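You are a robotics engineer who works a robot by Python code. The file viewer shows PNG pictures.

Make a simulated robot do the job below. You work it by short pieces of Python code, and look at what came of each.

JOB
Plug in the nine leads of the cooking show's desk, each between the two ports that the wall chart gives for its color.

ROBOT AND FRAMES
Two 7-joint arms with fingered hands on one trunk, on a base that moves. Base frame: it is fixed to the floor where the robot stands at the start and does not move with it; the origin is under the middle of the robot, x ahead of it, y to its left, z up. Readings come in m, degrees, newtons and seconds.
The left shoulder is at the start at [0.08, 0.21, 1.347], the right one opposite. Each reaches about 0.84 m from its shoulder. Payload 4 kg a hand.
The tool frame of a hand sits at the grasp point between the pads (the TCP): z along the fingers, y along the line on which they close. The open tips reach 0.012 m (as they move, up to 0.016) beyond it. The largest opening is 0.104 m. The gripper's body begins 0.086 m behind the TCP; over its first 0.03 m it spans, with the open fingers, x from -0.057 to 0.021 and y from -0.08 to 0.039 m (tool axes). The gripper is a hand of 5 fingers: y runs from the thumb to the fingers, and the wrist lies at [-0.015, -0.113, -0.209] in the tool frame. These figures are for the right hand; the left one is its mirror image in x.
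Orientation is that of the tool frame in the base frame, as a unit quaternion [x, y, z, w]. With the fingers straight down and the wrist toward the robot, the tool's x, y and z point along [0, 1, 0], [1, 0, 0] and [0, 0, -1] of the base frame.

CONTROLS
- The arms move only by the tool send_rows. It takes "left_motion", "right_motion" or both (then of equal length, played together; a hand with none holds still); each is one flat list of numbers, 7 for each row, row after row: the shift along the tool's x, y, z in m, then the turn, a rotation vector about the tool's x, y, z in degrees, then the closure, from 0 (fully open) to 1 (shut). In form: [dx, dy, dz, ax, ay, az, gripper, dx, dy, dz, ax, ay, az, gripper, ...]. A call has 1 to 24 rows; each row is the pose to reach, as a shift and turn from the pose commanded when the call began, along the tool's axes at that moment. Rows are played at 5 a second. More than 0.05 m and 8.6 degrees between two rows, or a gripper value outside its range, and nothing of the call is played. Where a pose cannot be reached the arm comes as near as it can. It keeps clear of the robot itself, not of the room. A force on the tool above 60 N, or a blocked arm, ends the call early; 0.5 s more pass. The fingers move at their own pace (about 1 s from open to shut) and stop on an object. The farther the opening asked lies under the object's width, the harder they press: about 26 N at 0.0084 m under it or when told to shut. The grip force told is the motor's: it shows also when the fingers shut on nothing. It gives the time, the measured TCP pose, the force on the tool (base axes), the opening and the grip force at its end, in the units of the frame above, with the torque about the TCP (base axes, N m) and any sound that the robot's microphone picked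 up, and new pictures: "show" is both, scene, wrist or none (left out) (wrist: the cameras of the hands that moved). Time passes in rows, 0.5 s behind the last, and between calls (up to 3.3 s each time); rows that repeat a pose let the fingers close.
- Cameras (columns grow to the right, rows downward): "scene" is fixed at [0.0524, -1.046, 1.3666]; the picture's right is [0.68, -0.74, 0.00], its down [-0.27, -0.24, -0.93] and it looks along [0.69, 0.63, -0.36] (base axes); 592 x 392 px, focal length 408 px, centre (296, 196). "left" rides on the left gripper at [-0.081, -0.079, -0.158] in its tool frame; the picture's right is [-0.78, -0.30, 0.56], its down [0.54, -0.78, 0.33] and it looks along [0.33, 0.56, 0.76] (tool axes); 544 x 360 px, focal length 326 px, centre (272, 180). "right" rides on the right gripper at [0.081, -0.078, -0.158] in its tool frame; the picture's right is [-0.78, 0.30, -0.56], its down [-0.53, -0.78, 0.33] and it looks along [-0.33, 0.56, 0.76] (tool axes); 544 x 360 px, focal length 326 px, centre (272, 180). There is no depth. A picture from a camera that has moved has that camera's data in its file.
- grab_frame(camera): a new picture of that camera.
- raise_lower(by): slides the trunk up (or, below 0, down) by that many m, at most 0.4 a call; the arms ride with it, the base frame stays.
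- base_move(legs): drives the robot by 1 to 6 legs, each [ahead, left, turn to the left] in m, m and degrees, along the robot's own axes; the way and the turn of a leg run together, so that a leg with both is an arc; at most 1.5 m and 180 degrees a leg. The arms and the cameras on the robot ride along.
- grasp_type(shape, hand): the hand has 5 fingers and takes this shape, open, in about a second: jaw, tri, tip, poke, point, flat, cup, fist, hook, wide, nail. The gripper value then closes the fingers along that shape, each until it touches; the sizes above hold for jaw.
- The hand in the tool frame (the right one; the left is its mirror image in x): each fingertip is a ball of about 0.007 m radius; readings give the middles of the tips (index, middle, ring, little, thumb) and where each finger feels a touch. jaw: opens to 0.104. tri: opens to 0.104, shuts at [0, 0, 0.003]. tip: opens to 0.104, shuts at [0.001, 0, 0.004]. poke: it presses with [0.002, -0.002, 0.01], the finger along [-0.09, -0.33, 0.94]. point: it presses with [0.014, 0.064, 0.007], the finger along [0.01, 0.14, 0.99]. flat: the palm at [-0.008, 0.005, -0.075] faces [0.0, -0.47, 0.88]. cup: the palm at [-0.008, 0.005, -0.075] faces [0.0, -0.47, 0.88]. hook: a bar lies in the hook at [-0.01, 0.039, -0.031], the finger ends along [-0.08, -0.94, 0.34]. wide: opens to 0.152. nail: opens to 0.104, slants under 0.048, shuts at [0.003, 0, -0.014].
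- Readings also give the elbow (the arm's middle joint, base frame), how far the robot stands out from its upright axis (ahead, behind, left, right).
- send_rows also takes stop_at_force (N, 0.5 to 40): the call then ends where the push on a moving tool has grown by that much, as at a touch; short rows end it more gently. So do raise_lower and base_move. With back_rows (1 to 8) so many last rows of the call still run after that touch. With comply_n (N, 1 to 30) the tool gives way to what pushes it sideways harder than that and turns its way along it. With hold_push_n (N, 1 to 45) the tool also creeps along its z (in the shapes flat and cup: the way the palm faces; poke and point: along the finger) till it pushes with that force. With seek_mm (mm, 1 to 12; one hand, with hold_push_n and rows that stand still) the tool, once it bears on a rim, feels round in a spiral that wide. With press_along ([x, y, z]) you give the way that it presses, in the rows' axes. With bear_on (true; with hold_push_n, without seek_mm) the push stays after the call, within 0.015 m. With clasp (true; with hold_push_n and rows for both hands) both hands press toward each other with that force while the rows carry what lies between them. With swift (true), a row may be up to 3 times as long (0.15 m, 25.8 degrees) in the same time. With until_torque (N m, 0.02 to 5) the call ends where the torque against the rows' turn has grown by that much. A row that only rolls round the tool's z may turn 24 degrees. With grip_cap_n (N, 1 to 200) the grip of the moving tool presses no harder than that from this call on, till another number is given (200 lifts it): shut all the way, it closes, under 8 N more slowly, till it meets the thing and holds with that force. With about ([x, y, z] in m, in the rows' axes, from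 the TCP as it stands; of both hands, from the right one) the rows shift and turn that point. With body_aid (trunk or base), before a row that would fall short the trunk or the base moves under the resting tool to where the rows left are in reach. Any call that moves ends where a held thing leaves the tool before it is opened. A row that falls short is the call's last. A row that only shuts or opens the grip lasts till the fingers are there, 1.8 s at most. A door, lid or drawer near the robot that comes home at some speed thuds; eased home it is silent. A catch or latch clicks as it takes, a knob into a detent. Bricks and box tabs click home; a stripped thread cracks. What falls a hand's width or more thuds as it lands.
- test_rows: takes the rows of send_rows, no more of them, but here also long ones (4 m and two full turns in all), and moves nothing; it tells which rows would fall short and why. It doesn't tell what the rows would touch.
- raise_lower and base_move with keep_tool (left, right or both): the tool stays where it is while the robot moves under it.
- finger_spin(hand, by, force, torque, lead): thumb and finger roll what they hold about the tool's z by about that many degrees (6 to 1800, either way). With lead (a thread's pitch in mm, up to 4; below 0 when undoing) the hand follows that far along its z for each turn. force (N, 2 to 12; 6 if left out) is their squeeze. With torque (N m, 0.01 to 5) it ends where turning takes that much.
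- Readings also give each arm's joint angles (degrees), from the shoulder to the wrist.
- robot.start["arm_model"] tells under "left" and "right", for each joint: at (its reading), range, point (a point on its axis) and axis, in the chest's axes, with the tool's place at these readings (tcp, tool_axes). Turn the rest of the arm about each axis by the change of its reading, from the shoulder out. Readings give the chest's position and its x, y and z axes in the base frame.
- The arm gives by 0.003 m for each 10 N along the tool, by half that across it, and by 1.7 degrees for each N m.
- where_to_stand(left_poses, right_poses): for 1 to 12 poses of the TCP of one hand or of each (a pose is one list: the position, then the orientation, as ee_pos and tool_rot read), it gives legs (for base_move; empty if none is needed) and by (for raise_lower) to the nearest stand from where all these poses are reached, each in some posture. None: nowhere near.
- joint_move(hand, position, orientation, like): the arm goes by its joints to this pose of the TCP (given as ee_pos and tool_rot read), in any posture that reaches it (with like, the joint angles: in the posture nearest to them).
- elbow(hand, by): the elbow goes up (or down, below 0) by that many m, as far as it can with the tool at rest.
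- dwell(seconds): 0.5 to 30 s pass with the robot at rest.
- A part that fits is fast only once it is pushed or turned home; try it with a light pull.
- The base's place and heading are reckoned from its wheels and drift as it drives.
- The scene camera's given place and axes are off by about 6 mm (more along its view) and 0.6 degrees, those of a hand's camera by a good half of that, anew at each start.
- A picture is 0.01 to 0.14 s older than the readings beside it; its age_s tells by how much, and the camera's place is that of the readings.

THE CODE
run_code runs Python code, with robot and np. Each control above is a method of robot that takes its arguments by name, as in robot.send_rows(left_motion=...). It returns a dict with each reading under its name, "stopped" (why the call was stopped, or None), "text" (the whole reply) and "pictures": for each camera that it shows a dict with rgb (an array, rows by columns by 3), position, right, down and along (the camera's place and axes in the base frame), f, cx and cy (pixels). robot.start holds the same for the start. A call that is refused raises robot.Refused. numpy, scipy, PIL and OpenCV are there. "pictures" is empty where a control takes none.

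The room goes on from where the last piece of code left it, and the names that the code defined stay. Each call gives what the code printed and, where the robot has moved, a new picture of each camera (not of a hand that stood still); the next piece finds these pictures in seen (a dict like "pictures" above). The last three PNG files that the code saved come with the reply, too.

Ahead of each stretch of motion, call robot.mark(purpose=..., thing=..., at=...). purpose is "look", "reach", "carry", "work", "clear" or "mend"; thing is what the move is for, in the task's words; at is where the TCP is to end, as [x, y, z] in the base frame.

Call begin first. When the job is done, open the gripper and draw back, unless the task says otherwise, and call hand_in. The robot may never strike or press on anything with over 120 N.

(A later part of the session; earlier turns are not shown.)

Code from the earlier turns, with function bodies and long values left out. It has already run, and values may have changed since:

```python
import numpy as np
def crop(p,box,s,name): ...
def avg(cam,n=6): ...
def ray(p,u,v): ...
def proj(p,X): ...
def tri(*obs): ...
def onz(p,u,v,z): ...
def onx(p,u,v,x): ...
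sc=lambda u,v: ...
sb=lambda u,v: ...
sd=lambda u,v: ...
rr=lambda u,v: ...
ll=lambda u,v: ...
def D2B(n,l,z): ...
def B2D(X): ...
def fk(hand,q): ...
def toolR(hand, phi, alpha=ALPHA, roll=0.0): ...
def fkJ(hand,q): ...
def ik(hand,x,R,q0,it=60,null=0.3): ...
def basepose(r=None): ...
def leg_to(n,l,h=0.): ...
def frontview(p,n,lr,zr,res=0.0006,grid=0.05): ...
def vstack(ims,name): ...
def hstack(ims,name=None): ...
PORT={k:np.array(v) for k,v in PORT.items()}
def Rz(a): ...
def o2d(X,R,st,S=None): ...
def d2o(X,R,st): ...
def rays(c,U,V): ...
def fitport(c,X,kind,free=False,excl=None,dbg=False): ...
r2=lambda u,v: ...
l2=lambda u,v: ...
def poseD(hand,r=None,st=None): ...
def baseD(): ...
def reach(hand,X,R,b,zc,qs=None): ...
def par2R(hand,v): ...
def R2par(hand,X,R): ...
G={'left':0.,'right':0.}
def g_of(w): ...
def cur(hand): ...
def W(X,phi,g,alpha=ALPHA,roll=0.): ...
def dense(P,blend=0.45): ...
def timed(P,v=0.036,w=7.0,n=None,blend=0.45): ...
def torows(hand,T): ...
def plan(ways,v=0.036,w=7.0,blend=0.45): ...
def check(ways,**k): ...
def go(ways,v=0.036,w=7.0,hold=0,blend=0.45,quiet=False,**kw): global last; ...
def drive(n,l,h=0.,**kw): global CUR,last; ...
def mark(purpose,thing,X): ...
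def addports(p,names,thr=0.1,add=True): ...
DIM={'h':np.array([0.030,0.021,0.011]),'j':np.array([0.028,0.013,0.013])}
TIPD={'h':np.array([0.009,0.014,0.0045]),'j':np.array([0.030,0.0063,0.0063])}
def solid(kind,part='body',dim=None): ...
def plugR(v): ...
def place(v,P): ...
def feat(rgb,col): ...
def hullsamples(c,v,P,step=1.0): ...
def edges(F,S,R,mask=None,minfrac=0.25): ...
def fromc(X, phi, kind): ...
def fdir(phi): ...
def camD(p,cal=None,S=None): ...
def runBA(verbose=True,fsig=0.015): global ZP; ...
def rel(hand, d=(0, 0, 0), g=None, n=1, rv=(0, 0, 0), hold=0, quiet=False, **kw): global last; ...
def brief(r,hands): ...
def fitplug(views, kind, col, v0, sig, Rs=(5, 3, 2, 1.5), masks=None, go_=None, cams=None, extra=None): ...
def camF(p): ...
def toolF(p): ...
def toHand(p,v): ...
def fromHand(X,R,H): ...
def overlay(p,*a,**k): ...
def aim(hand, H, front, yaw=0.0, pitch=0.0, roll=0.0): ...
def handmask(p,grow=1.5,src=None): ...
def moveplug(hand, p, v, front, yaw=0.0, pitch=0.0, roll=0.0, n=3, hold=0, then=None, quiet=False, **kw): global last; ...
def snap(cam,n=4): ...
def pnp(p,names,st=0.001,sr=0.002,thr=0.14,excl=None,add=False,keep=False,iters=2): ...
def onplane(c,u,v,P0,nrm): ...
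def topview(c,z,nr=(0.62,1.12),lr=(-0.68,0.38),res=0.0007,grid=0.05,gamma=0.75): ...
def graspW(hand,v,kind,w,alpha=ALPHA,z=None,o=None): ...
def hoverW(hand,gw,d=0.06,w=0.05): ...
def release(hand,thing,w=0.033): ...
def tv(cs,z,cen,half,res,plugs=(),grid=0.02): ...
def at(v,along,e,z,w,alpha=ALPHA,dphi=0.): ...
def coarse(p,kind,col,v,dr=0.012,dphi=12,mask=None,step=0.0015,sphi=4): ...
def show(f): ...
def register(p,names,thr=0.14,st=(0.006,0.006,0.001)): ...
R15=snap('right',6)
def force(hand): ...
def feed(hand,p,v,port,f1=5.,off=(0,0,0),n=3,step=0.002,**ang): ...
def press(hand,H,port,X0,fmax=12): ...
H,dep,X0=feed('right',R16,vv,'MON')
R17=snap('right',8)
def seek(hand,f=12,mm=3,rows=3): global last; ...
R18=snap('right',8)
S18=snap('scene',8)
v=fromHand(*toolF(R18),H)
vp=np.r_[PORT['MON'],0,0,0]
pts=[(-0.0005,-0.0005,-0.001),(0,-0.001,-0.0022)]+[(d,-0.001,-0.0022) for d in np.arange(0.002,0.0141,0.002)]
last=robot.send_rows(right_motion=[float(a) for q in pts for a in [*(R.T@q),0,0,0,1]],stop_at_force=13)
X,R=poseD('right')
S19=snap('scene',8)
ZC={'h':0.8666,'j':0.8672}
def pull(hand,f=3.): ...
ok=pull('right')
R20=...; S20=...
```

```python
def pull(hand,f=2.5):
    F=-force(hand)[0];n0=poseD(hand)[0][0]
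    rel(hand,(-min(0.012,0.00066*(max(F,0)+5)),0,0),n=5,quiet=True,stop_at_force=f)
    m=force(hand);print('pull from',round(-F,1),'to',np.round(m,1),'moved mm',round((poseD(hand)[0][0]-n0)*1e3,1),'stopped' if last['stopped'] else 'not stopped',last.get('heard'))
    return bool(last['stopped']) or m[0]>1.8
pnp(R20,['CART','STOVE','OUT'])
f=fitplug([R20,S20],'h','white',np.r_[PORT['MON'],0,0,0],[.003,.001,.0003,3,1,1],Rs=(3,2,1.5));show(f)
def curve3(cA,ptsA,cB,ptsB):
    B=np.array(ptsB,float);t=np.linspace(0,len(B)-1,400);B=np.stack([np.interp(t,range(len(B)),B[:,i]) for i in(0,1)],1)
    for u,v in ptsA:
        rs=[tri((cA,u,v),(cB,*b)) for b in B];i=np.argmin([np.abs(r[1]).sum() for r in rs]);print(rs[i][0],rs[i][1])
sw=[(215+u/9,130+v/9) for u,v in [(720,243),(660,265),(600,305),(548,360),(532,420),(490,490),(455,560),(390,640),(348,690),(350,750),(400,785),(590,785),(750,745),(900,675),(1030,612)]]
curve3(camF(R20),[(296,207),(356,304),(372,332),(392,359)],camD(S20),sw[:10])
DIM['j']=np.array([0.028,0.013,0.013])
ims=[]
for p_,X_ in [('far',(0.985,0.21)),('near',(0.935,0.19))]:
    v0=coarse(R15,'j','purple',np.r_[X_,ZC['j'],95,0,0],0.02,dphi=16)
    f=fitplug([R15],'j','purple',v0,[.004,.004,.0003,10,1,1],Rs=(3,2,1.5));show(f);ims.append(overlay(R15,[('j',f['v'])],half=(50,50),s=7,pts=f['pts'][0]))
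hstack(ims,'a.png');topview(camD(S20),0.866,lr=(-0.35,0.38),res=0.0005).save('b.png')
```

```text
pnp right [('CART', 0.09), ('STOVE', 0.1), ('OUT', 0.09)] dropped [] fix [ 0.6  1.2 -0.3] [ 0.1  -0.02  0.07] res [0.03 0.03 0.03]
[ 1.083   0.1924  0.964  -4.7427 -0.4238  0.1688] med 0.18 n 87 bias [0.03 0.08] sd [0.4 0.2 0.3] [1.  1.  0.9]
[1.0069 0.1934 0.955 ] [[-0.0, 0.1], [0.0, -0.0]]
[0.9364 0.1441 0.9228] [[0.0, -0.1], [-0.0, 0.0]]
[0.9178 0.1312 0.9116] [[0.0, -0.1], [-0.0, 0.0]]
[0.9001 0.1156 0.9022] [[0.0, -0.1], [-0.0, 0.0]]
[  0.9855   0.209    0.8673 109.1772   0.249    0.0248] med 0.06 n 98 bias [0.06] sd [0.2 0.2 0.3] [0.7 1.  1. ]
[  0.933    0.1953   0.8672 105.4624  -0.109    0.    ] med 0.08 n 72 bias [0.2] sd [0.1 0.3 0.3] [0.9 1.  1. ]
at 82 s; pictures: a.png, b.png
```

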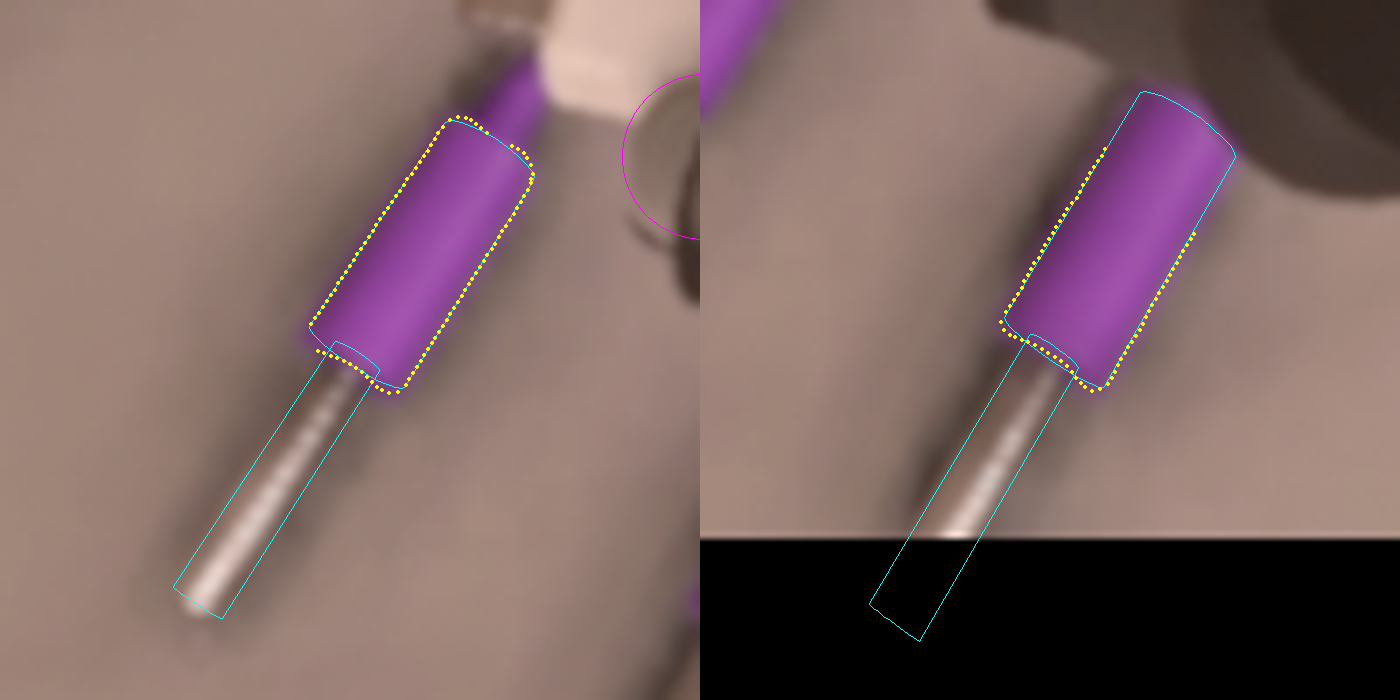

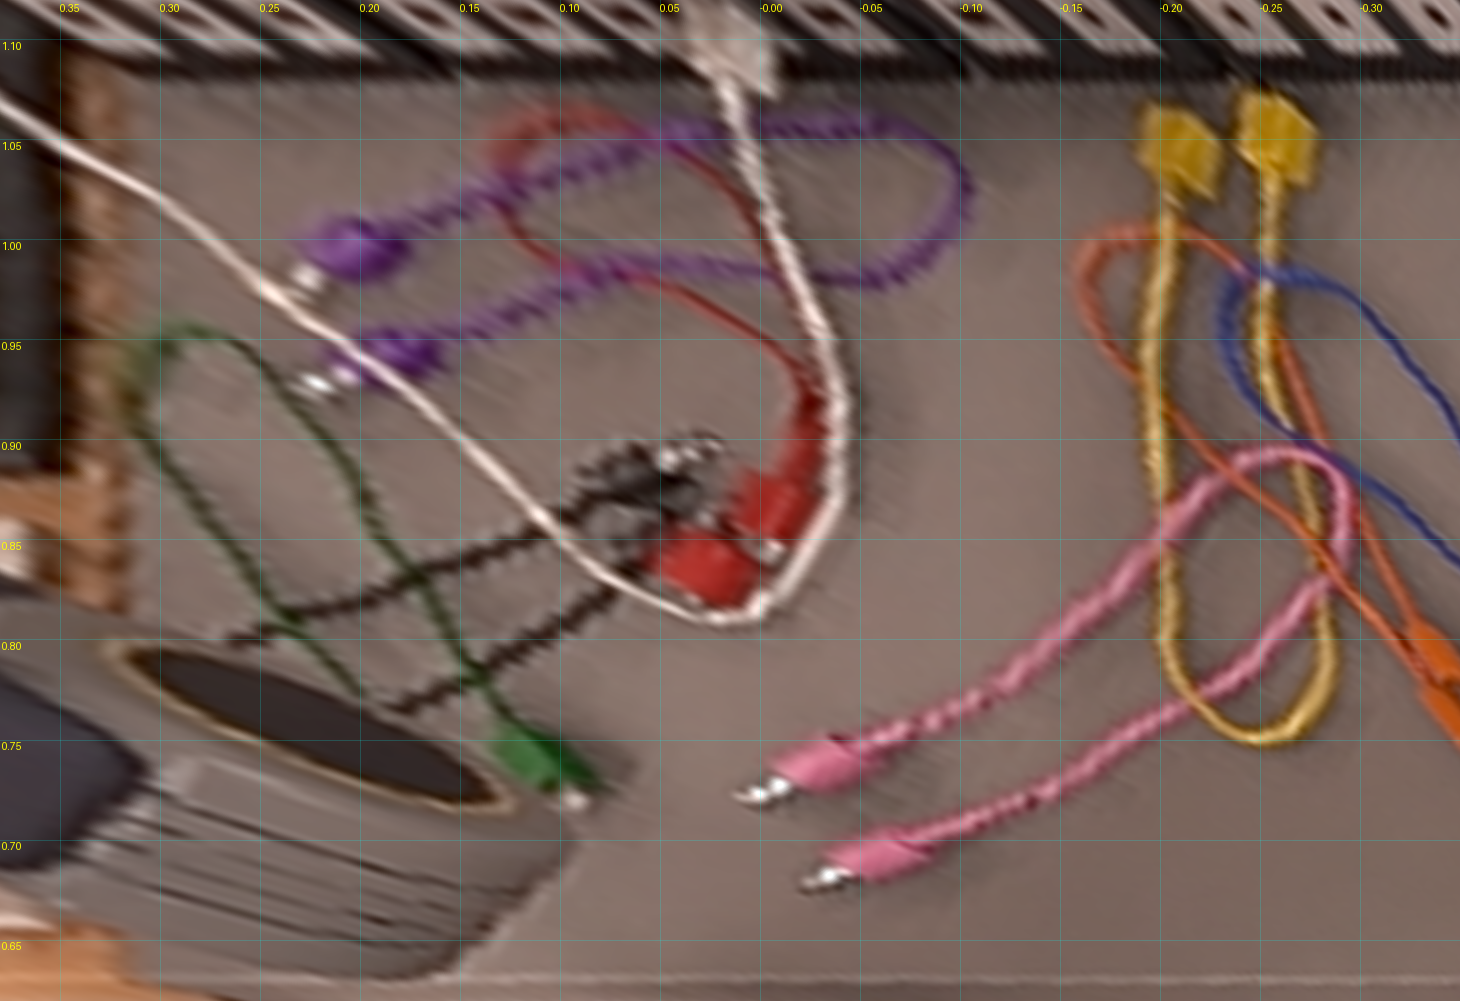

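```python
DIM['j']=np.array([0.0287,0.013,0.013]);TIPD['j']=np.array([0.030,0.006,0.006])
fp=fitplug([R20,S20],'j','purple',np.r_[0.9855,0.209,ZC['j'],109,0,0],[.005,.005,.0003,10,1,1],Rs=(4,3,2,1.5));show(fp)
gw=graspW('right',fp['v'],'j',0.028)
hv=gw+[-0.008,-0.055,0.025,-3,0,0,0];print(hv)
ways={'right':[W([0.965,0.09,1.0],95,gw[6]),hv+[0,-0.05,0.02,0,0,0,0],hv]}
check(ways)
mark('reach',"the purple lead's plug",gw)
go(ways,v=0.03,hold=1)
R21=snap('right',6);pnp(R21,['CART','STOVE','SINK','IN1'])
f21=fitplug([R21],'j','purple',coarse(R21,'j','purple',fp['v'],0.008),[.004,.004,.0003,10,1,1],Rs=(3,2,1.5));show(f21)
overlay(R21,[('j',f21['v'])],half=(80,60),s=7,pts=f21['pts'][0]).save('a.png')
```

```text
[  0.9854   0.2094   0.8673 118.4632  -0.0695  -0.0023] med 0.22 n 61 bias [ 0.09 -0.  ] sd [0.3 0.4 0.3] [1.9 1.  1. ]
[  0.9856   0.1383   0.8972 115.4632  35.       0.       0.7308]
10 rows: every row is in reach
right fingertips at the last pose, as now bent (base frame): [[1.021, -0.136, 0.892], [0.995, -0.176, 0.929], [0.995, -0.194, 0.926], [0.995, -0.207, 0.925], [0.966, -0.144, 0.893]]
right [  0.9835   0.1364   0.8966 115.0865  35.3458   0.2573] F [ 0.3  0.1 -0.2] M [-0.03  0.02  0.03] open 0.0297 grip 0.0 q [ 10.  12.  18.  89.  39. -76. -12.]
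  t 84.2  
pnp right [('SINK', 0.08)] dropped [('CART', 0.53), ('STOVE', 0.24), ('IN1', 0.0)] fix [0.2 0.4 0.4] [ 0.03 -0.02  0.01] res [0.02]
[  0.985    0.211    0.8672 117.8965  -0.0939  -0.0018] med 0.06 n 97 bias [0.] sd [0.2 0.3 0.3] [0.8 1.  1. ]
at 84 s; pictures: scene, right, a.png
```

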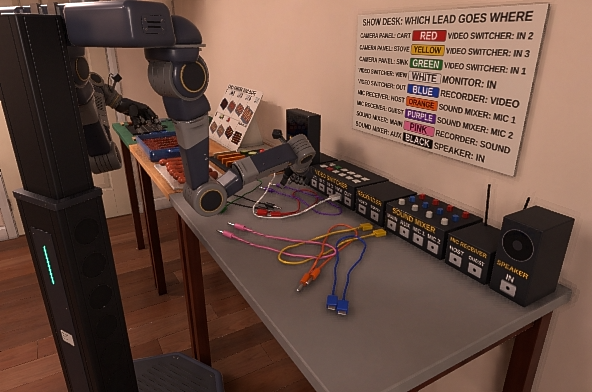

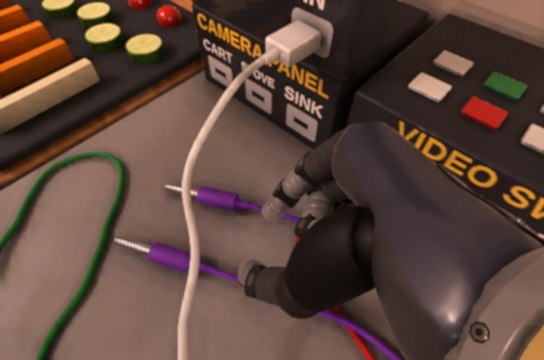

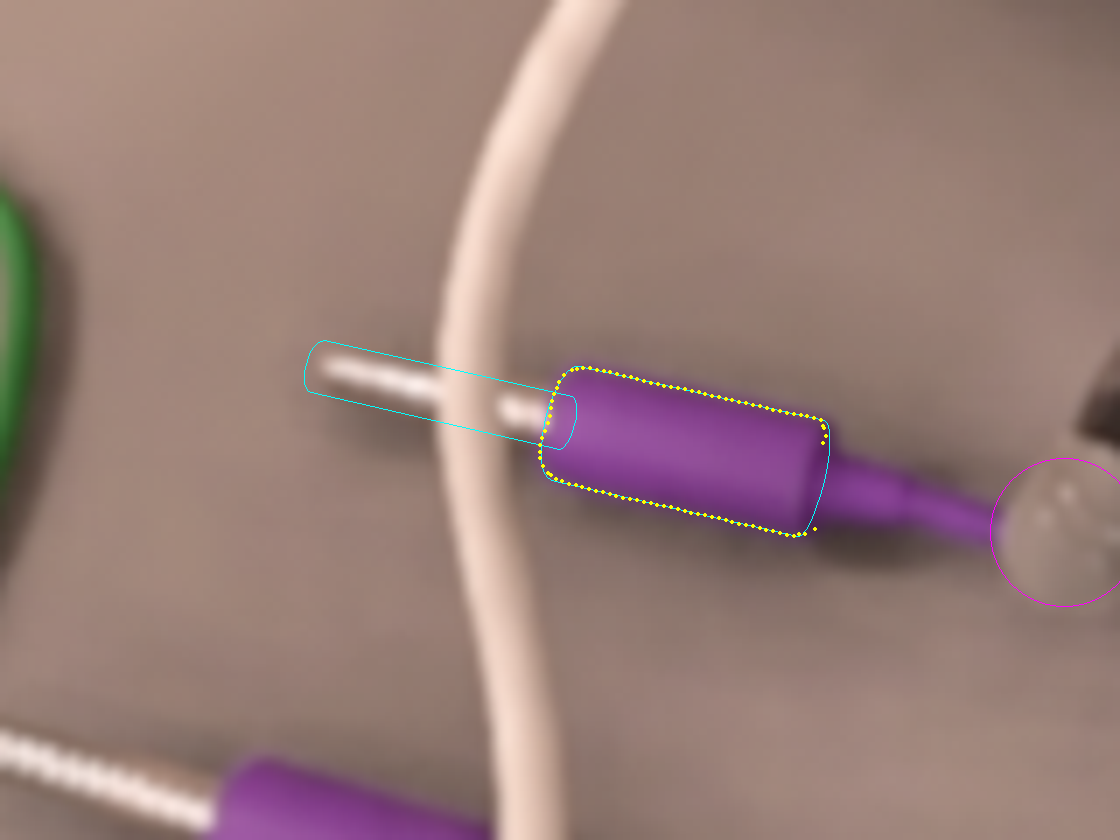

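```python
def fixoff(p): return toolF(p)[0]-o2d(*p['tool'],p['st'])[0]
def touchdown(hand,gw,via=(),up=0.011,close=True):
    go({hand:list(via)+[gw+[0,0,up,0,0,0,0]]},v=0.022,quiet=True)
    if last['stopped']: brief(last,[hand]);return False
    go({hand:[gw+[0,0,-0.0025,0,0,0,0]]},v=0.0035,stop_at_force=2.,quiet=True)
    F=force(hand);z=poseD(hand)[0][2];print('down',np.round(cur(hand)-gw,4)[:6],'F',np.round(F,1),'stopped' if last['stopped'] else 'free')
    if z>gw[2]+0.002: brief(last,[hand]);return False
    if close:
        rel(hand,(0,0,0.0003+0.0004*max(F[2]-0.5,0)),g=1.0,hold=1);print('  tips',last[hand+'_fingertips'][0],last[hand+'_fingertips'][4])
    return True
v=f21['v'].copy();gw=graspW('right',v,'j',0.026);gw[3]=115;gw[:3]-=fixoff(R21)*[1,1,0]
mark('reach',"the purple lead's plug",gw)
touchdown('right',gw,[gw+[0,-0.012,0.022,0,0,0,0]])
R22=snap('right',6);pnp(R22,['CART','STOVE','SINK'])
f22=fitplug([R22],'j','purple',coarse(R22,'j','purple',v,0.005),[.004,.004,.0003,10,2,1],Rs=(3,2,1.5));show(f22)
H=toHand(R22,f22['v']);print('grip point in tool',H[0]+H[1]@[-0.016,0,0])
overlay(R22,[('j',f22['v'])],half=(70,50),s=8,pts=f22['pts'][0]).save('a.png')
```

```text
down [-0.0012  0.0007  0.0015  0.1422 -0.1898 -0.0651] F [0.1 0.1 0.5] stopped
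right [  0.9914   0.195    0.8736 115.0939  34.7998  -0.2194] F [-0.6 -0.4  0.9] M [0.01 0.   0.02] open 0.0091 grip 11.6 q [  4.  15.  14.  82.  36. -65.  -8.]
  t 88.6  {'right_touch': [[0.0014, 0.0052, 0.0039], None, None, None, [-0.0017, -0.0077, 0.004]]}
  tips [0.0018, 0.0101, 0.0034] [-0.0004, -0.0131, 0.002]
pnp right [('CART', 0.09)] dropped [('STOVE', 0.35), ('SINK', 0.01)] fix [-1.1  1.6  0.1] [0.04 0.03 0.07] res [0.04]
[  0.9813   0.2081   0.867  121.6274  -0.9853   0.0022] med 0.17 n 55 bias [0.35] sd [0.2 0.2 0.3] [1.1 1.7 1. ]
grip point in tool [-0.0046 -0.0007  0.0042]
at 89 s; pictures: scene, right, a.png
```

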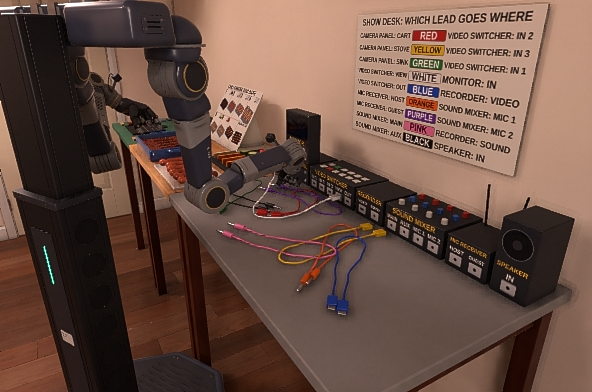

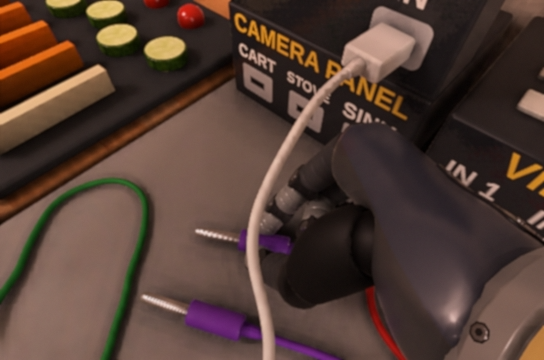

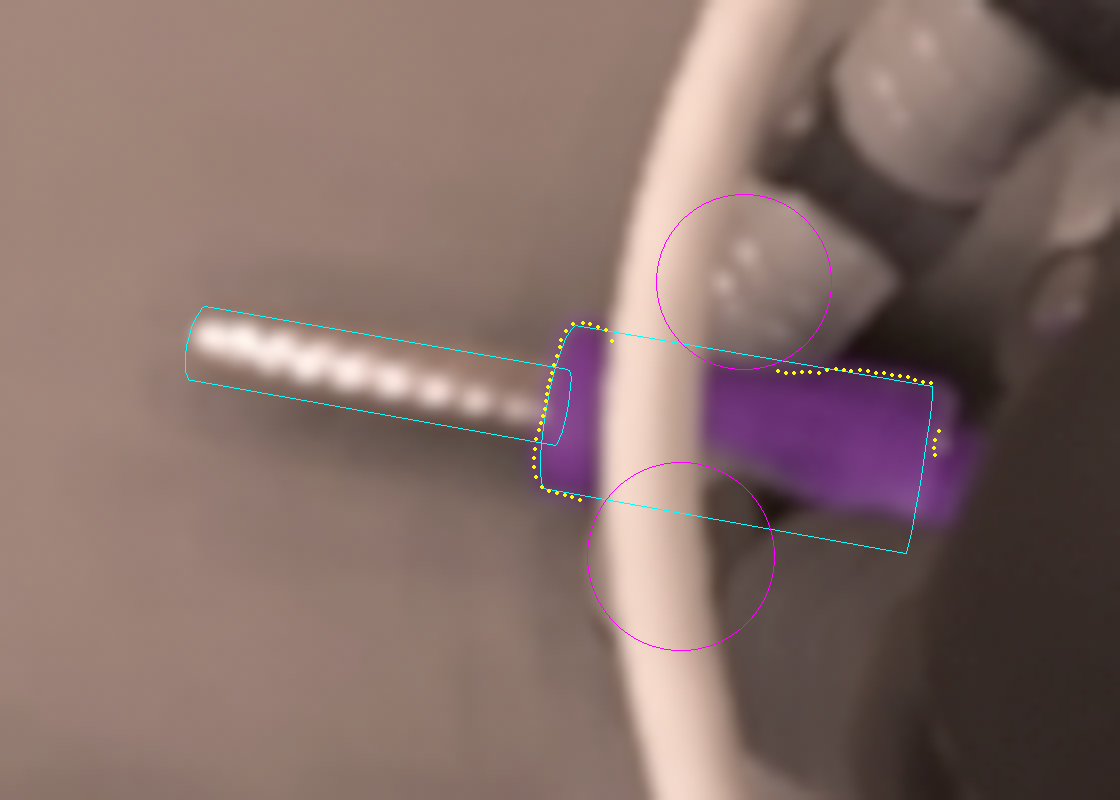

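```python
c0=cur('right')
mark('carry',"the purple lead's plug to SOUND MIXER: MIC 2",PORT['MIC2']+[-0.06,0,0.004])
go({'right':[c0+[-0.004,-0.015,0.018,0,0,0,0],W([0.98,0.09,0.90],100,1),W([0.985,0.035,0.975],55,1)]},v=0.028)
if not last['stopped'] and last['right_opening']>0.004:
    drive(0.46,-0.03,0);brief(last,['right'])
R23=snap('right',6);S23=snap('scene',6);L23=snap('left',4)
register(R23,['SOUND','MAIN','AUX','MIC1','MIC2','HOST','GUEST'])
v=fromHand(*toolF(R23),H);print('pred',v)
f23=fitplug([R23],'j','purple',v,[.002,.0015,.001,8,12,1],Rs=(5,3,2,1.5));show(f23)
hstack([overlay(R23,[('j',f23['v'])],half=(70,50),s=7,pts=f23['pts'][0]),overlay(S23,[('j',f23['v'])],half=(25,25),s=14)],'a.png')
topview(camD(S23),0.866).save('b.png')
```

```text
right [  0.9891   0.1636   0.8887 111.7568  34.654   -0.2736] F [ 0.8  0.7 -0.4] M [ 0.01 -0.01  0.  ] open 0.0 grip 3.7 q [  6.  11.  16.  89.  36. -68.  -6.]
  t 89.9 stopped in row 4 (right hand): the held thing left the tool; the commanded pose is now the measured one 

Python died in this piece (out of memory, or a crash in a library). The names are as they were before it; the robot is as its last call left it.
at 90 s; pictures: scene, right
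```

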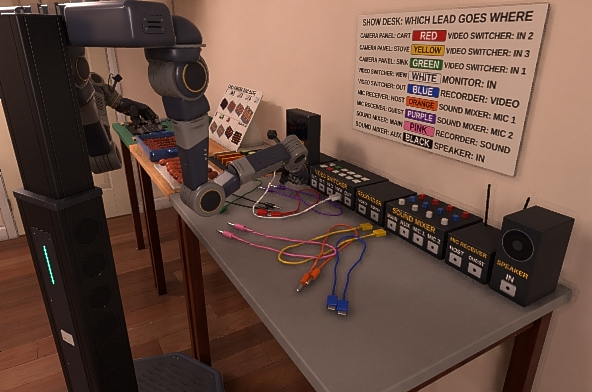

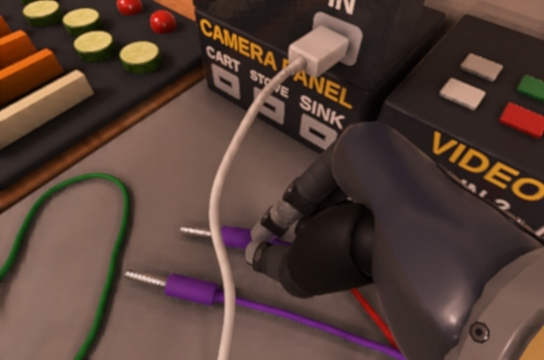

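```python
_fitport=fitport
def fitport(c,X,kind,**k):
    if (X-c['position'])@c['along']<0.06: return None
    uv=proj(c,X);Hh,Ww=c['rgb'].shape[:2]
    if not(-5<uv[0]<Ww+5 and -5<uv[1]<Hh+5): return None
    return _fitport(c,X,kind,**k)
mark('mend',"the purple lead's plug",[0.991,0.193,0.872])
last=robot.grasp_type(shape='nail',hand='right');G['right']=0.
brief(last,['right']);print(last['right_fingertips'])
R23=snap('right',6);pnp(R23,['CART','SINK'])
f23=fitplug([R23],'j','purple',coarse(R23,'j','purple',f22['v'],0.012),[.004,.004,.0003,10,1,1],Rs=(3,2,1.5));show(f23)
overlay(R23,[('j',f23['v'])],half=(130,110),s=4,pts=f23['pts'][0]).save('a.png')
```

```text
right [  0.9865   0.1619   0.8898 111.7568  34.654   -0.2736] F [-0.3 -0.6 -0.1] M [ 0.01 -0.02 -0.02] open 0.097 grip 0.0 q [  6.  11.  16.  89.  36. -68.  -6.]
  t 90.8  
[[0.0, 0.056, 0.003], [-0.0086, -0.0037, -0.047], [-0.0246, -0.0078, -0.056], [-0.0376, -0.0077, -0.0617], [-0.0008, -0.0554, 0.003]]
pnp right [('CART', 0.09)] dropped [('SINK', 0.39)] fix [-0.9  0.3 -0.3] [0.   0.04 0.04] res [0.03]
[  0.9778   0.1953   0.867  120.3938  -0.8623   0.0272] med 0.06 n 99 bias [0.3] sd [0.2 0.2 0.3] [0.7 1.  1. ]
at 91 s; pictures: scene, right, a.png
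```

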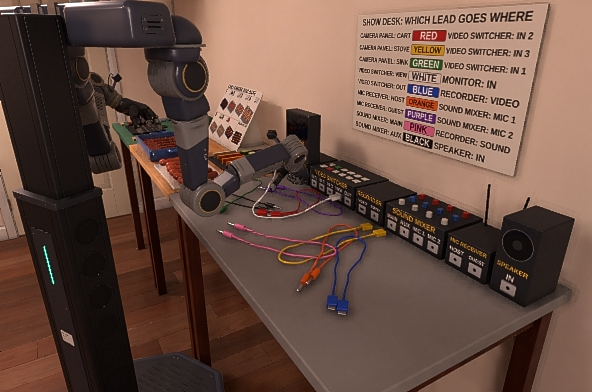

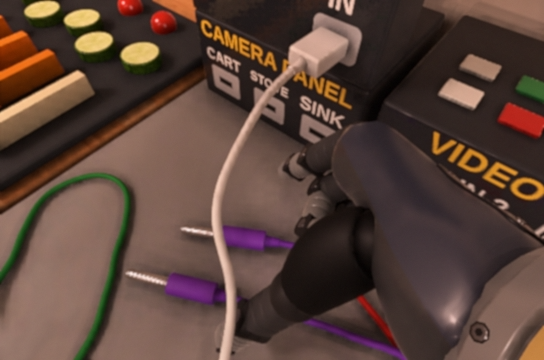

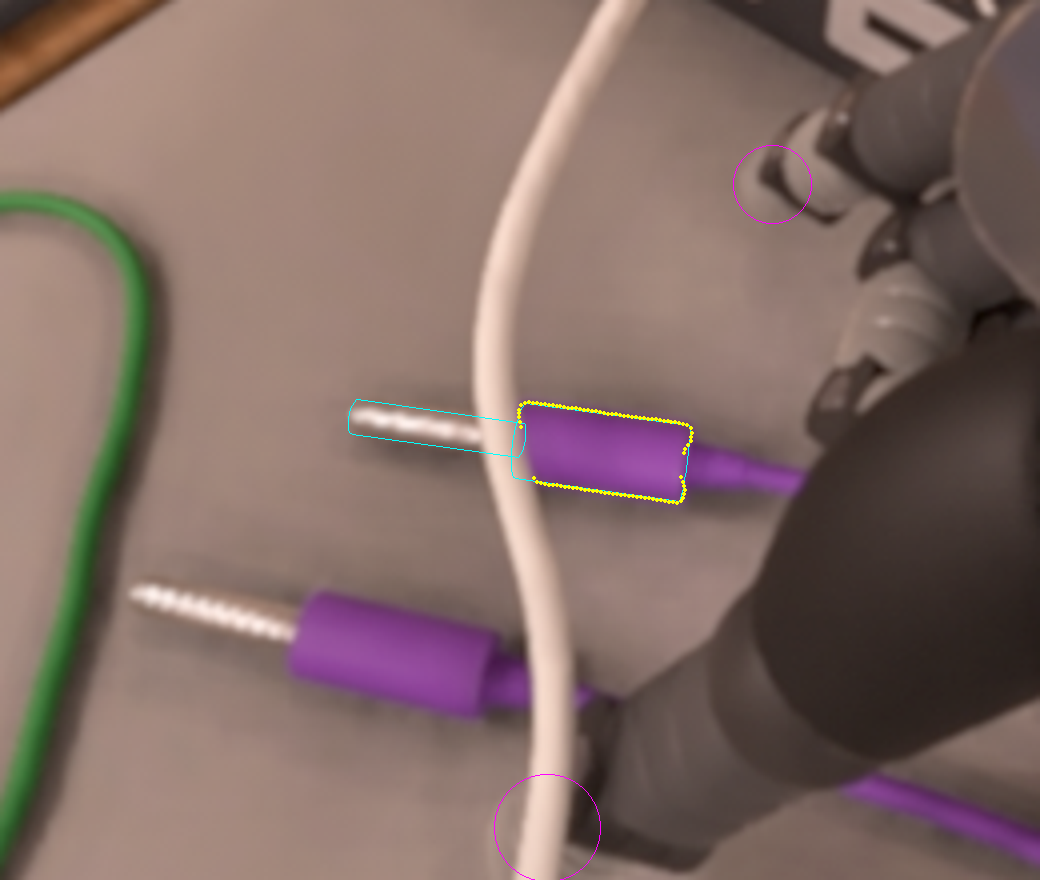

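```python
v=f23['v'].copy();v[:3]-=fixoff(R23)*[1,1,0]
Xg=v[:3]-0.016*fdir(v[3])
hv=W([Xg[0],Xg[1],0.886],118,g_of(0.025),15)
mark('mend',"the purple lead's plug",hv-[0,0,0.03,0,0,0,0])
go({'right':[hv]},v=0.02,w=5,hold=1);print(last['right_fingertips'])
R24=snap('right',6);S24=snap('scene',4);pnp(R24,['CART','STOVE','SINK'])
f24=fitplug([R24],'j','purple',coarse(R24,'j','purple',f23['v'],0.005),[.004,.004,.0003,10,1,1],Rs=(3,2,1.5));show(f24)
overlay(R24,[('j',f24['v'])],half=(90,80),s=6,pts=f24['pts'][0]).save('a.png')
```

```text
right [  0.9903   0.1819   0.8859 117.8919  15.5004  -0.1255] F [ 1.1 -0.3 -0.2] M [ 0.05  0.04 -0.03] open 0.0265 grip 16.3 q [  0.  15.   9.  91.  16. -69.  -3.]
  t 93.0  
[[0.0023, 0.019, -0.0154], [-0.0086, -0.0037, -0.047], [-0.0252, -0.0071, -0.0554], [-0.0362, -0.0074, -0.0622], [0.0016, -0.0204, -0.0155]]
pnp right [('CART', 0.08), ('STOVE', 0.08)] dropped [('SINK', 22.94)] fix [ 0.2  0.8 -0.1] [ 0.01 -0.01  0.02] res [0.08 0.1 ]
[  0.978    0.1958   0.867  119.5186  -1.0014   0.0305] med 0.11 n 59 bias [0.37] sd [0.3 0.2 0.3] [1.4 1.  1. ]
at 93 s; pictures: scene, right, a.png
```

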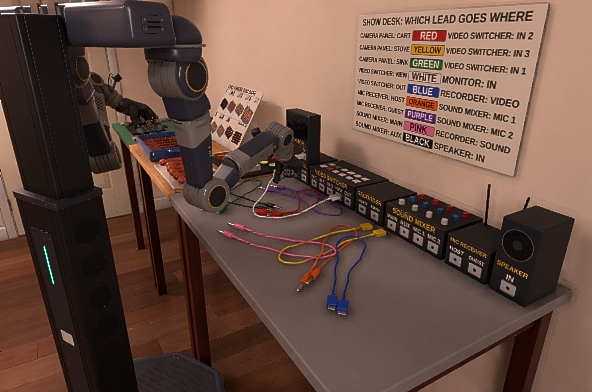

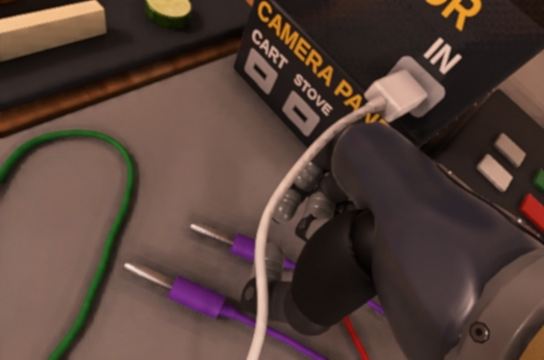

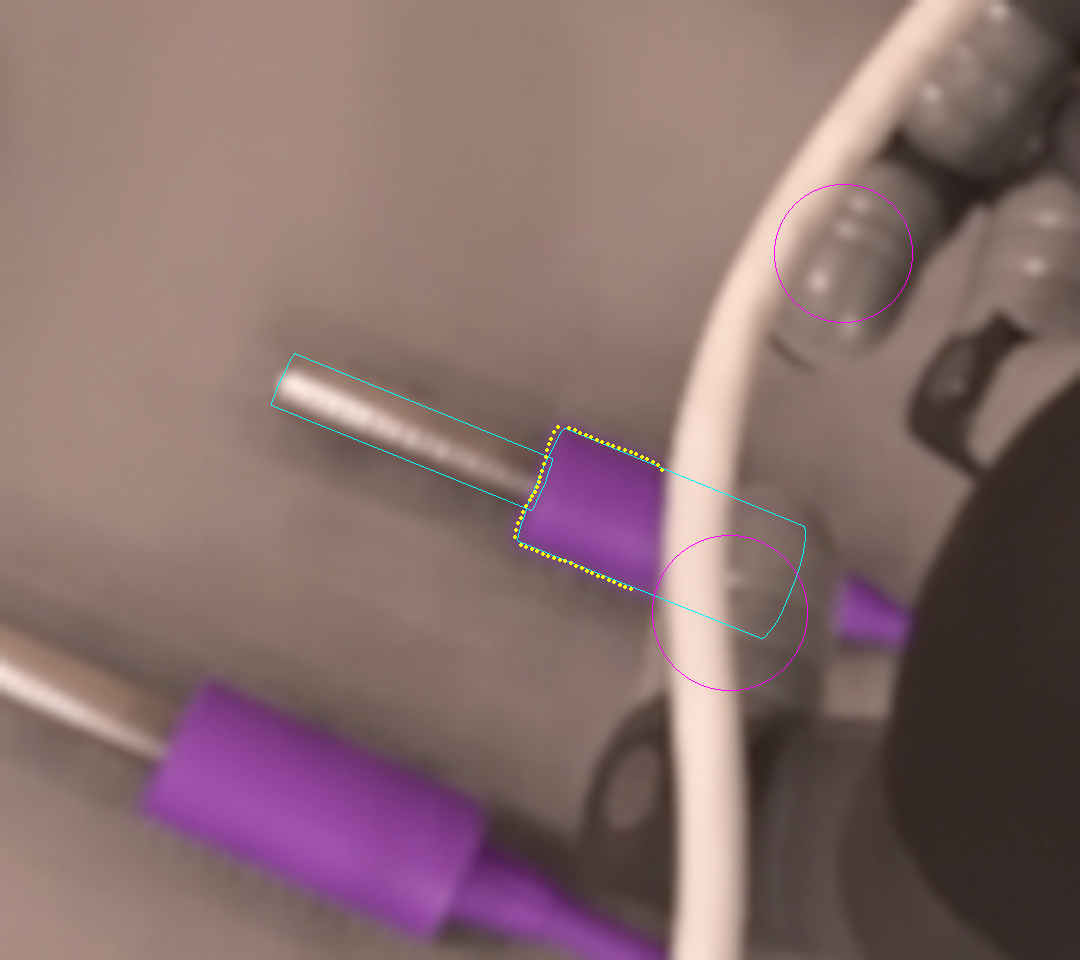

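```python
def nailW(hand,v,w=0.026,alpha=15.,z=0.855,o=0.016):
    R=toolR(hand,v[3],alpha);sx=1 if hand=='right' else -1
    X=np.array(v[:3])-o*fdir(v[3])-R@[sx*0.0022,-0.0005,-0.015];X[2]=z
    return W(X,v[3],g_of(w),alpha)
def nailclose(hand):
    global last
    X,R=poseD(hand)
    last=robot.send_rows(**{hand+'_motion':[0,0,0,0,0,0,1.]*5},hold_push_n=3,grip_cap_n=6,press_along=[float(a) for a in R.T@[0,0,-1]]);G[hand]=1.
    brief(last,[hand]);print('  tips',last[hand+'_fingertips'][0],last[hand+'_fingertips'][4])
v=f24['v'].copy();v[:3]-=fixoff(R24)*[1,1,0];gw=nailW('right',v);print(gw)
go({'right':[gw+[0,0,0.018,0,0,0,0],gw+[0,0,-0.005,0,0,0,0]]},v=0.005,stop_at_force=3);print(last['right_fingertips'])
if cur('right')[2]<0.860:
    nailclose('right')
R25=snap('right',6);pnp(R25,['CART','STOVE'])
f25=fitplug([R25],'j','purple',coarse(R25,'j','purple',f24['v'],0.005),[.004,.004,.001,10,3,1],Rs=(3,2,1.5));show(f25)
overlay(R25,[('j',f25['v'])],half=(90,80),s=6,pts=f25['pts'][0]).save('a.png')
```

```text
[  0.9852   0.1828   0.855  119.5186  15.       0.       0.75  ]
right [  0.99     0.1817   0.886  117.9427  15.4736  -0.2951] F [-1.5 -0.5 -0.5] M [ 0.02 -0.01 -0.01] open 0.0303 grip 0.1 q [  0.  15.   9.  91.  16. -69.  -3.]
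  t 93.8 stopped in row 1 (right hand): the held thing left the tool; the commanded pose is now the measured one 
[[0.0019, 0.0272, -0.0126], [-0.0087, -0.0033, -0.0485], [-0.0248, -0.0082, -0.0564], [-0.0362, -0.0074, -0.0622], [0.0036, -0.0205, -0.0146]]
pnp right [('CART', 0.08), ('STOVE', 0.08)] dropped [] fix [ 0.2  0.8 -0.2] [0.01 0.   0.02] res [0.09 0.11]
[  0.978    0.1957   0.8669 120.2564  -1.7501   0.0344] med 0.11 n 73 bias [0.41] sd [0.4 0.2 1. ] [1.3 2.5 1. ]
at 94 s; pictures: scene, right, a.png
```

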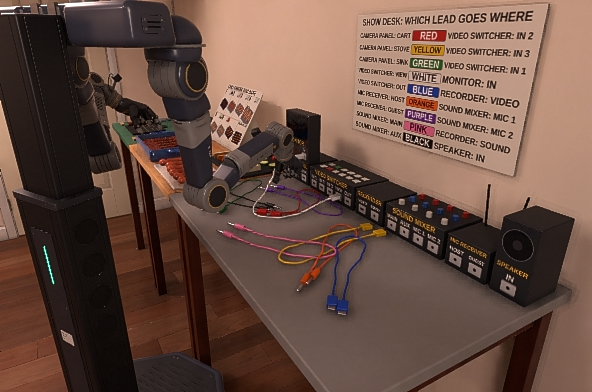

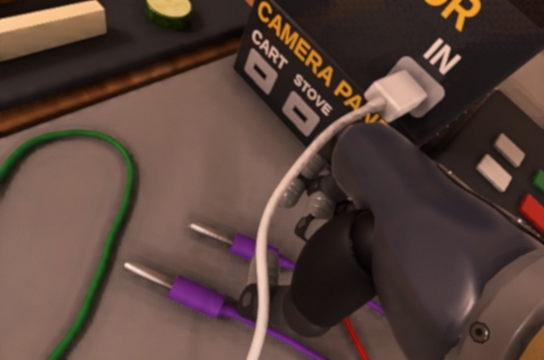

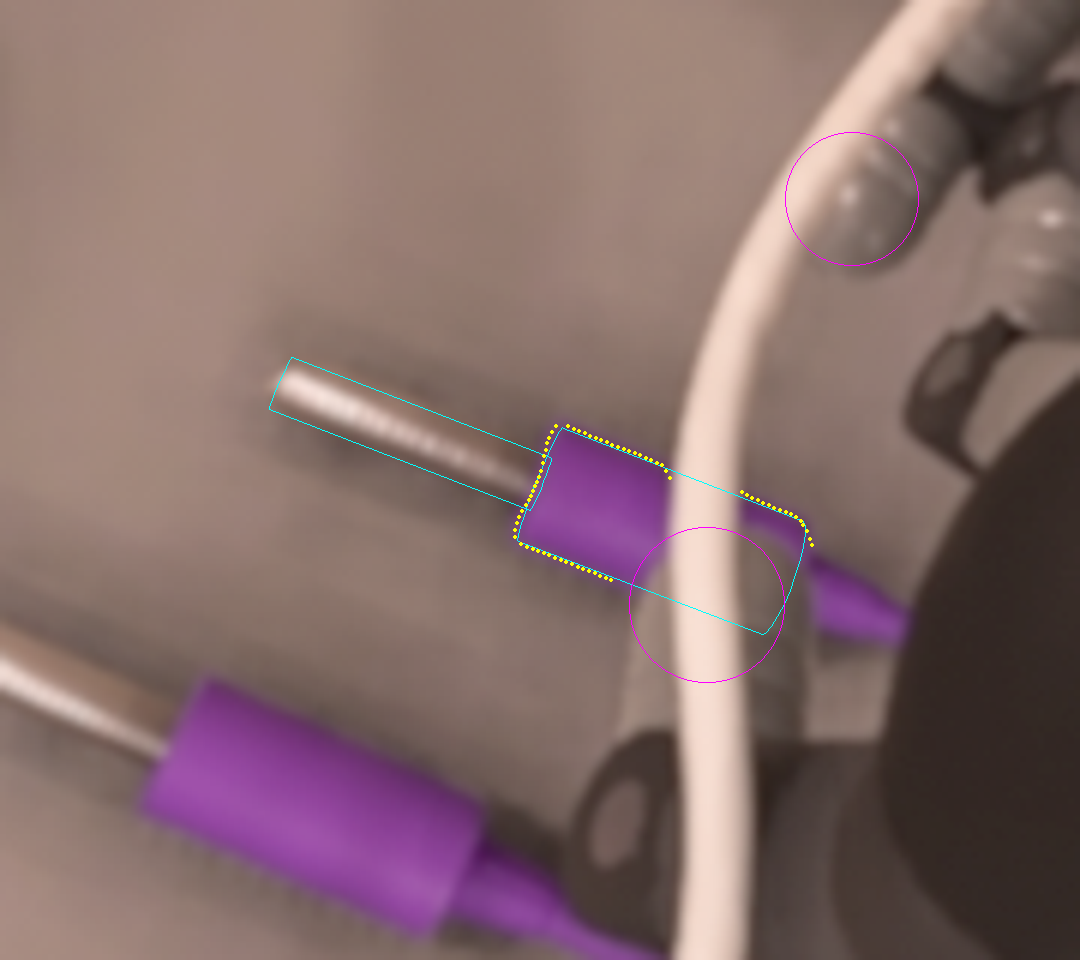

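```python
go({'right':[gw+[0,0,0.018,0,0,0,0],gw+[0,0,-0.005,0,0,0,0]]},v=0.005,stop_at_force=3);print(last['right_fingertips'])
R25=snap('right',6);pnp(R25,['CART','STOVE'])
f25=fitplug([R25],'j','purple',coarse(R25,'j','purple',f24['v'],0.005),[.004,.004,.0005,10,3,1],Rs=(3,2,1.5));show(f25)
overlay(R25,[('j',f25['v'])],half=(90,80),s=6,pts=f25['pts'][0]).save('a.png')
```

```text
right [  0.9847   0.1843   0.8569 119.5624  14.8882   0.2045] F [ 0.5 -0.3  1. ] M [0.   0.02 0.03] open 0.0252 grip 0.0 q [  0.  13.   8.  87.  17. -65.  -6.]
  t 96.4 stopped in row 10 (right hand): the force on the tool changed by as much as was asked; the commanded pose now lies on the row's line, as far along as the tool got {'right_touch': [None, None, None, None, [0.0003, -0.0401, -0.0107]]}
[[0.0029, 0.0205, -0.0129], [-0.0091, -0.0039, -0.0477], [-0.0249, -0.0069, -0.0545], [-0.0375, -0.0072, -0.0615], [0.0019, -0.0207, -0.0151]]
pnp right [('CART', 0.09), ('STOVE', 0.09)] dropped [] fix [-0.1  1.1 -1. ] [-0.    0.04  0.03] res [0.1  0.11]
[  0.9787   0.1953   0.8671 119.2141  -0.7539   0.0352] med 0.14 n 84 bias [0.5] sd [0.3 0.2 0.5] [1.2 2.3 1. ]
at 97 s; pictures: scene, right, a.png
```

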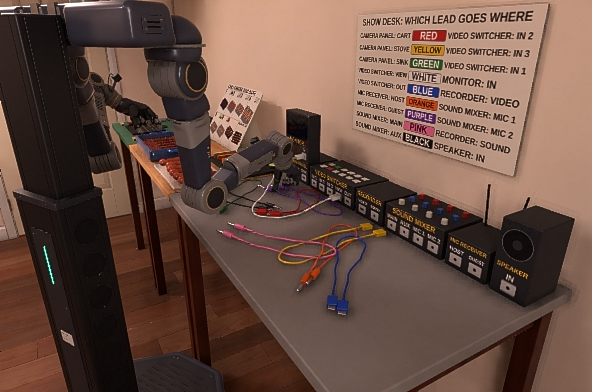

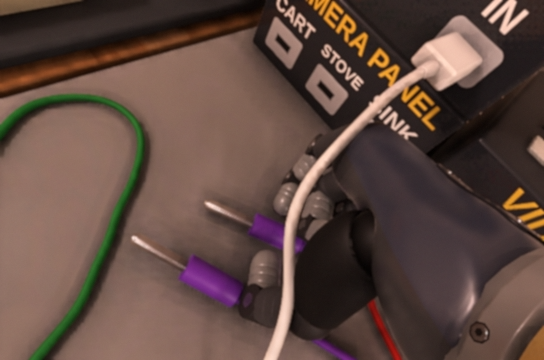

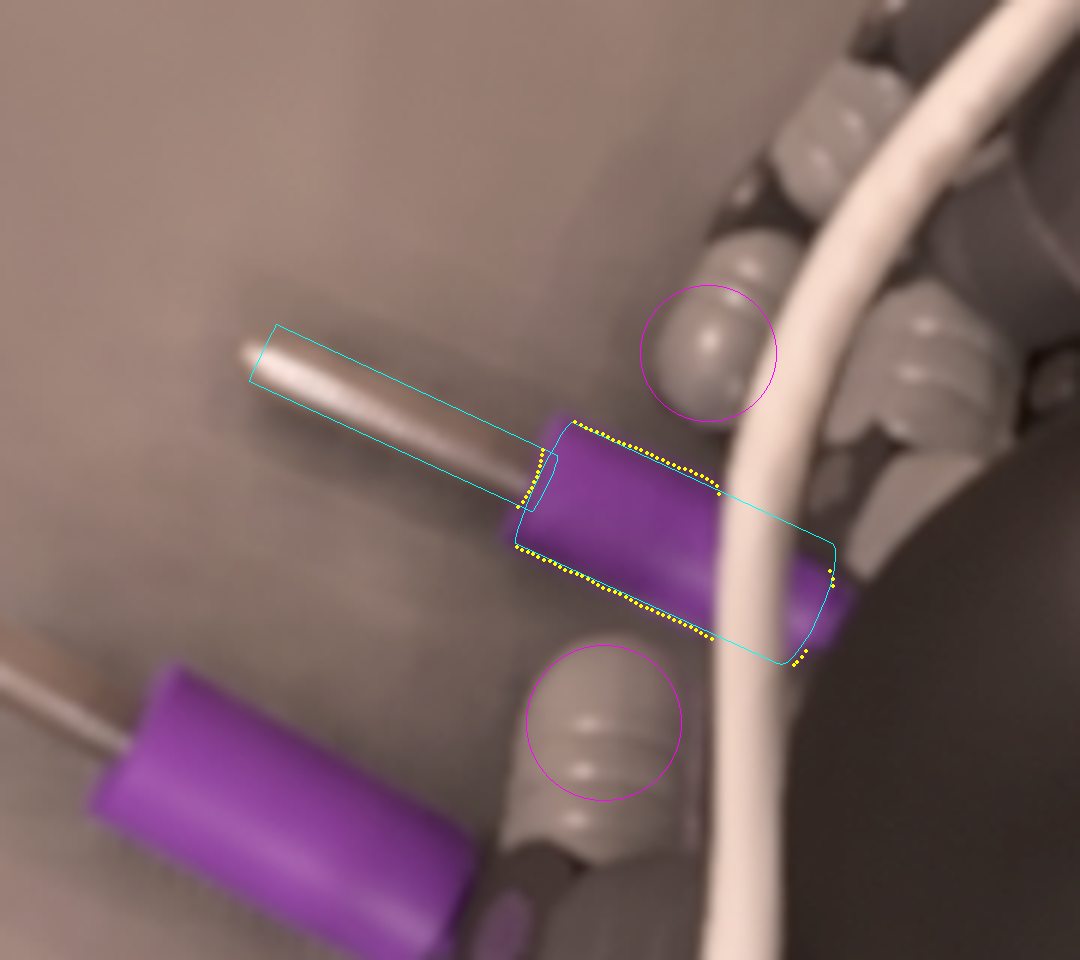

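```python
nailclose('right')
R26=snap('right',6);pnp(R26,['CART','STOVE'])
f26=fitplug([R26],'j','purple',coarse(R26,'j','purple',f25['v'],0.005),[.004,.004,.001,10,3,1],Rs=(3,2,1.5));show(f26)
overlay(R26,[('j',f26['v'])],half=(90,80),s=6,pts=f26['pts'][0]).save('a.png')
```

```text
right [  0.9847   0.1833   0.8577 119.4796  14.971    0.1255] F [-0.2  0.2  3.6] M [-0.    0.04  0.01] open 0.0064 grip 6.0 q [  0.  13.   8.  87.  17. -65.  -6.]
  t 99.3  {'left_mean force': [0.18, -0.12, 0.05], 'right_mean force': [-0.89, 0.0, 3.29], 'right_touch': [[0.0016, 0.0043, -0.0095], None, None, None, [0.0035, -0.0086, -0.0118]]}
  tips [0.0033, 0.0089, -0.0138] [0.0028, -0.0139, -0.015]
pnp right [('CART', 0.08), ('STOVE', 0.09)] dropped [] fix [ 0.1  0.8 -0.5] [-0.    0.02  0.03] res [0.1  0.11]
[  0.9751   0.1937   0.8675 119.1652   0.0767   0.0518] med 0.12 n 41 bias [0.4] sd [0.6 0.2 1. ] [1.8 2.5 1. ]
at 99 s; pictures: scene, right, a.png
```

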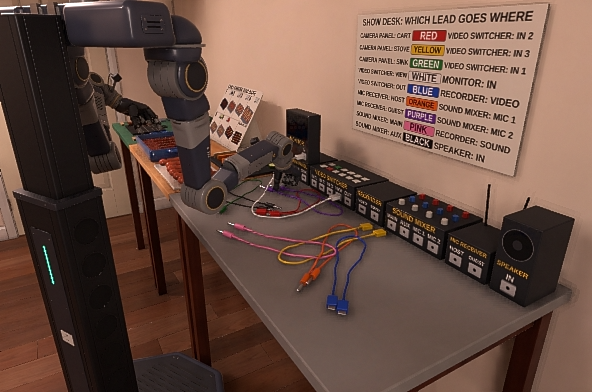

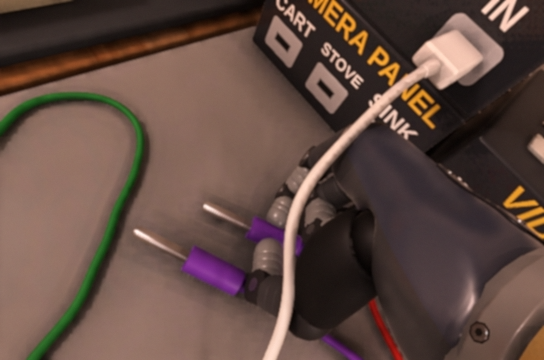

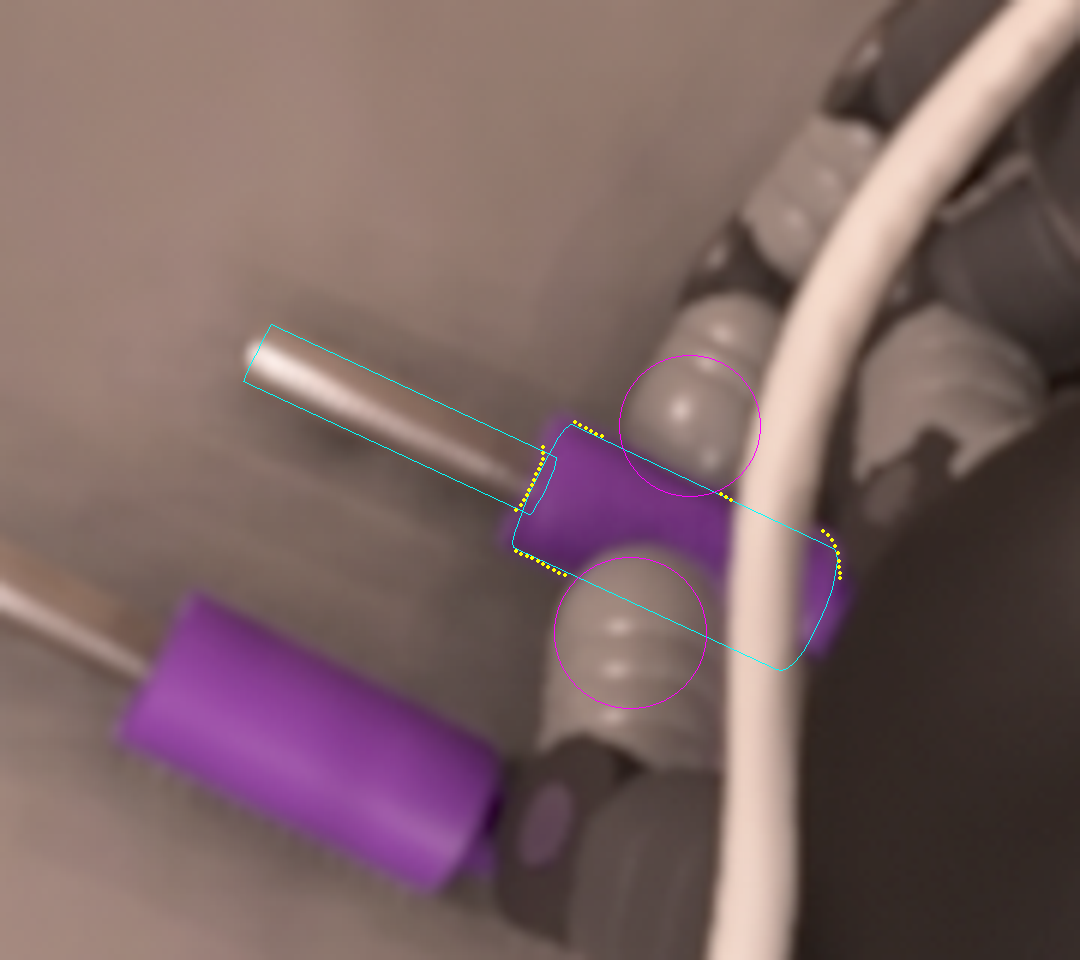

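```python
mark('carry',"the purple lead's plug to SOUND MIXER: MIC 2",PORT['MIC2']+[-0.06,0,0.004])
rel('right',(0,0,0.018),n=3,hold=1);print(last['right_fingertips'])
R27=snap('right',6);pnp(R27,['CART','STOVE'])
H=toHand(R26,f26['v']);v=fromHand(*toolF(R27),H);print(v)
f27=fitplug([R27],'j','purple',v,[.002,.002,.001,10,10,1],Rs=(4,3,2,1.5));show(f27)
overlay(R27,[('j',f27['v'])],half=(90,80),s=6,pts=f27['pts'][0]).save('a.png')
```

```text
right [  0.9857   0.1835   0.8727 119.4702  14.8826   0.0541] F [-0.9 -0.4 -0.4] M [ 0.01 -0.05 -0.01] open 0.0059 grip 6.5 q [  0.  14.   8.  89.  16. -68.  -5.]
  t 100.4  {'right_touch': [[0.0019, 0.0045, -0.0101], None, None, None, [0.0034, -0.0076, -0.0112]]}
[[0.0033, 0.0089, -0.0138], [-0.0092, -0.0019, -0.059], [-0.0246, -0.0037, -0.0662], [-0.0368, -0.006, -0.0692], [0.0028, -0.0139, -0.015]]
pnp right [('CART', 0.09), ('STOVE', 0.07)] dropped [] fix [-0.4  1.2 -0.5] [0.01 0.04 0.05] res [0.05 0.07]
[  0.9768   0.1938   0.8836 119.3074   0.0055  -0.0345]
[  0.9761   0.1934   0.8847 121.0142   3.2339  -0.0664] med 0.15 n 44 bias [0.22] sd [0.6 0.3 0.9] [3.3 6.2 1. ]
at 100 s; pictures: scene, right, a.png
```

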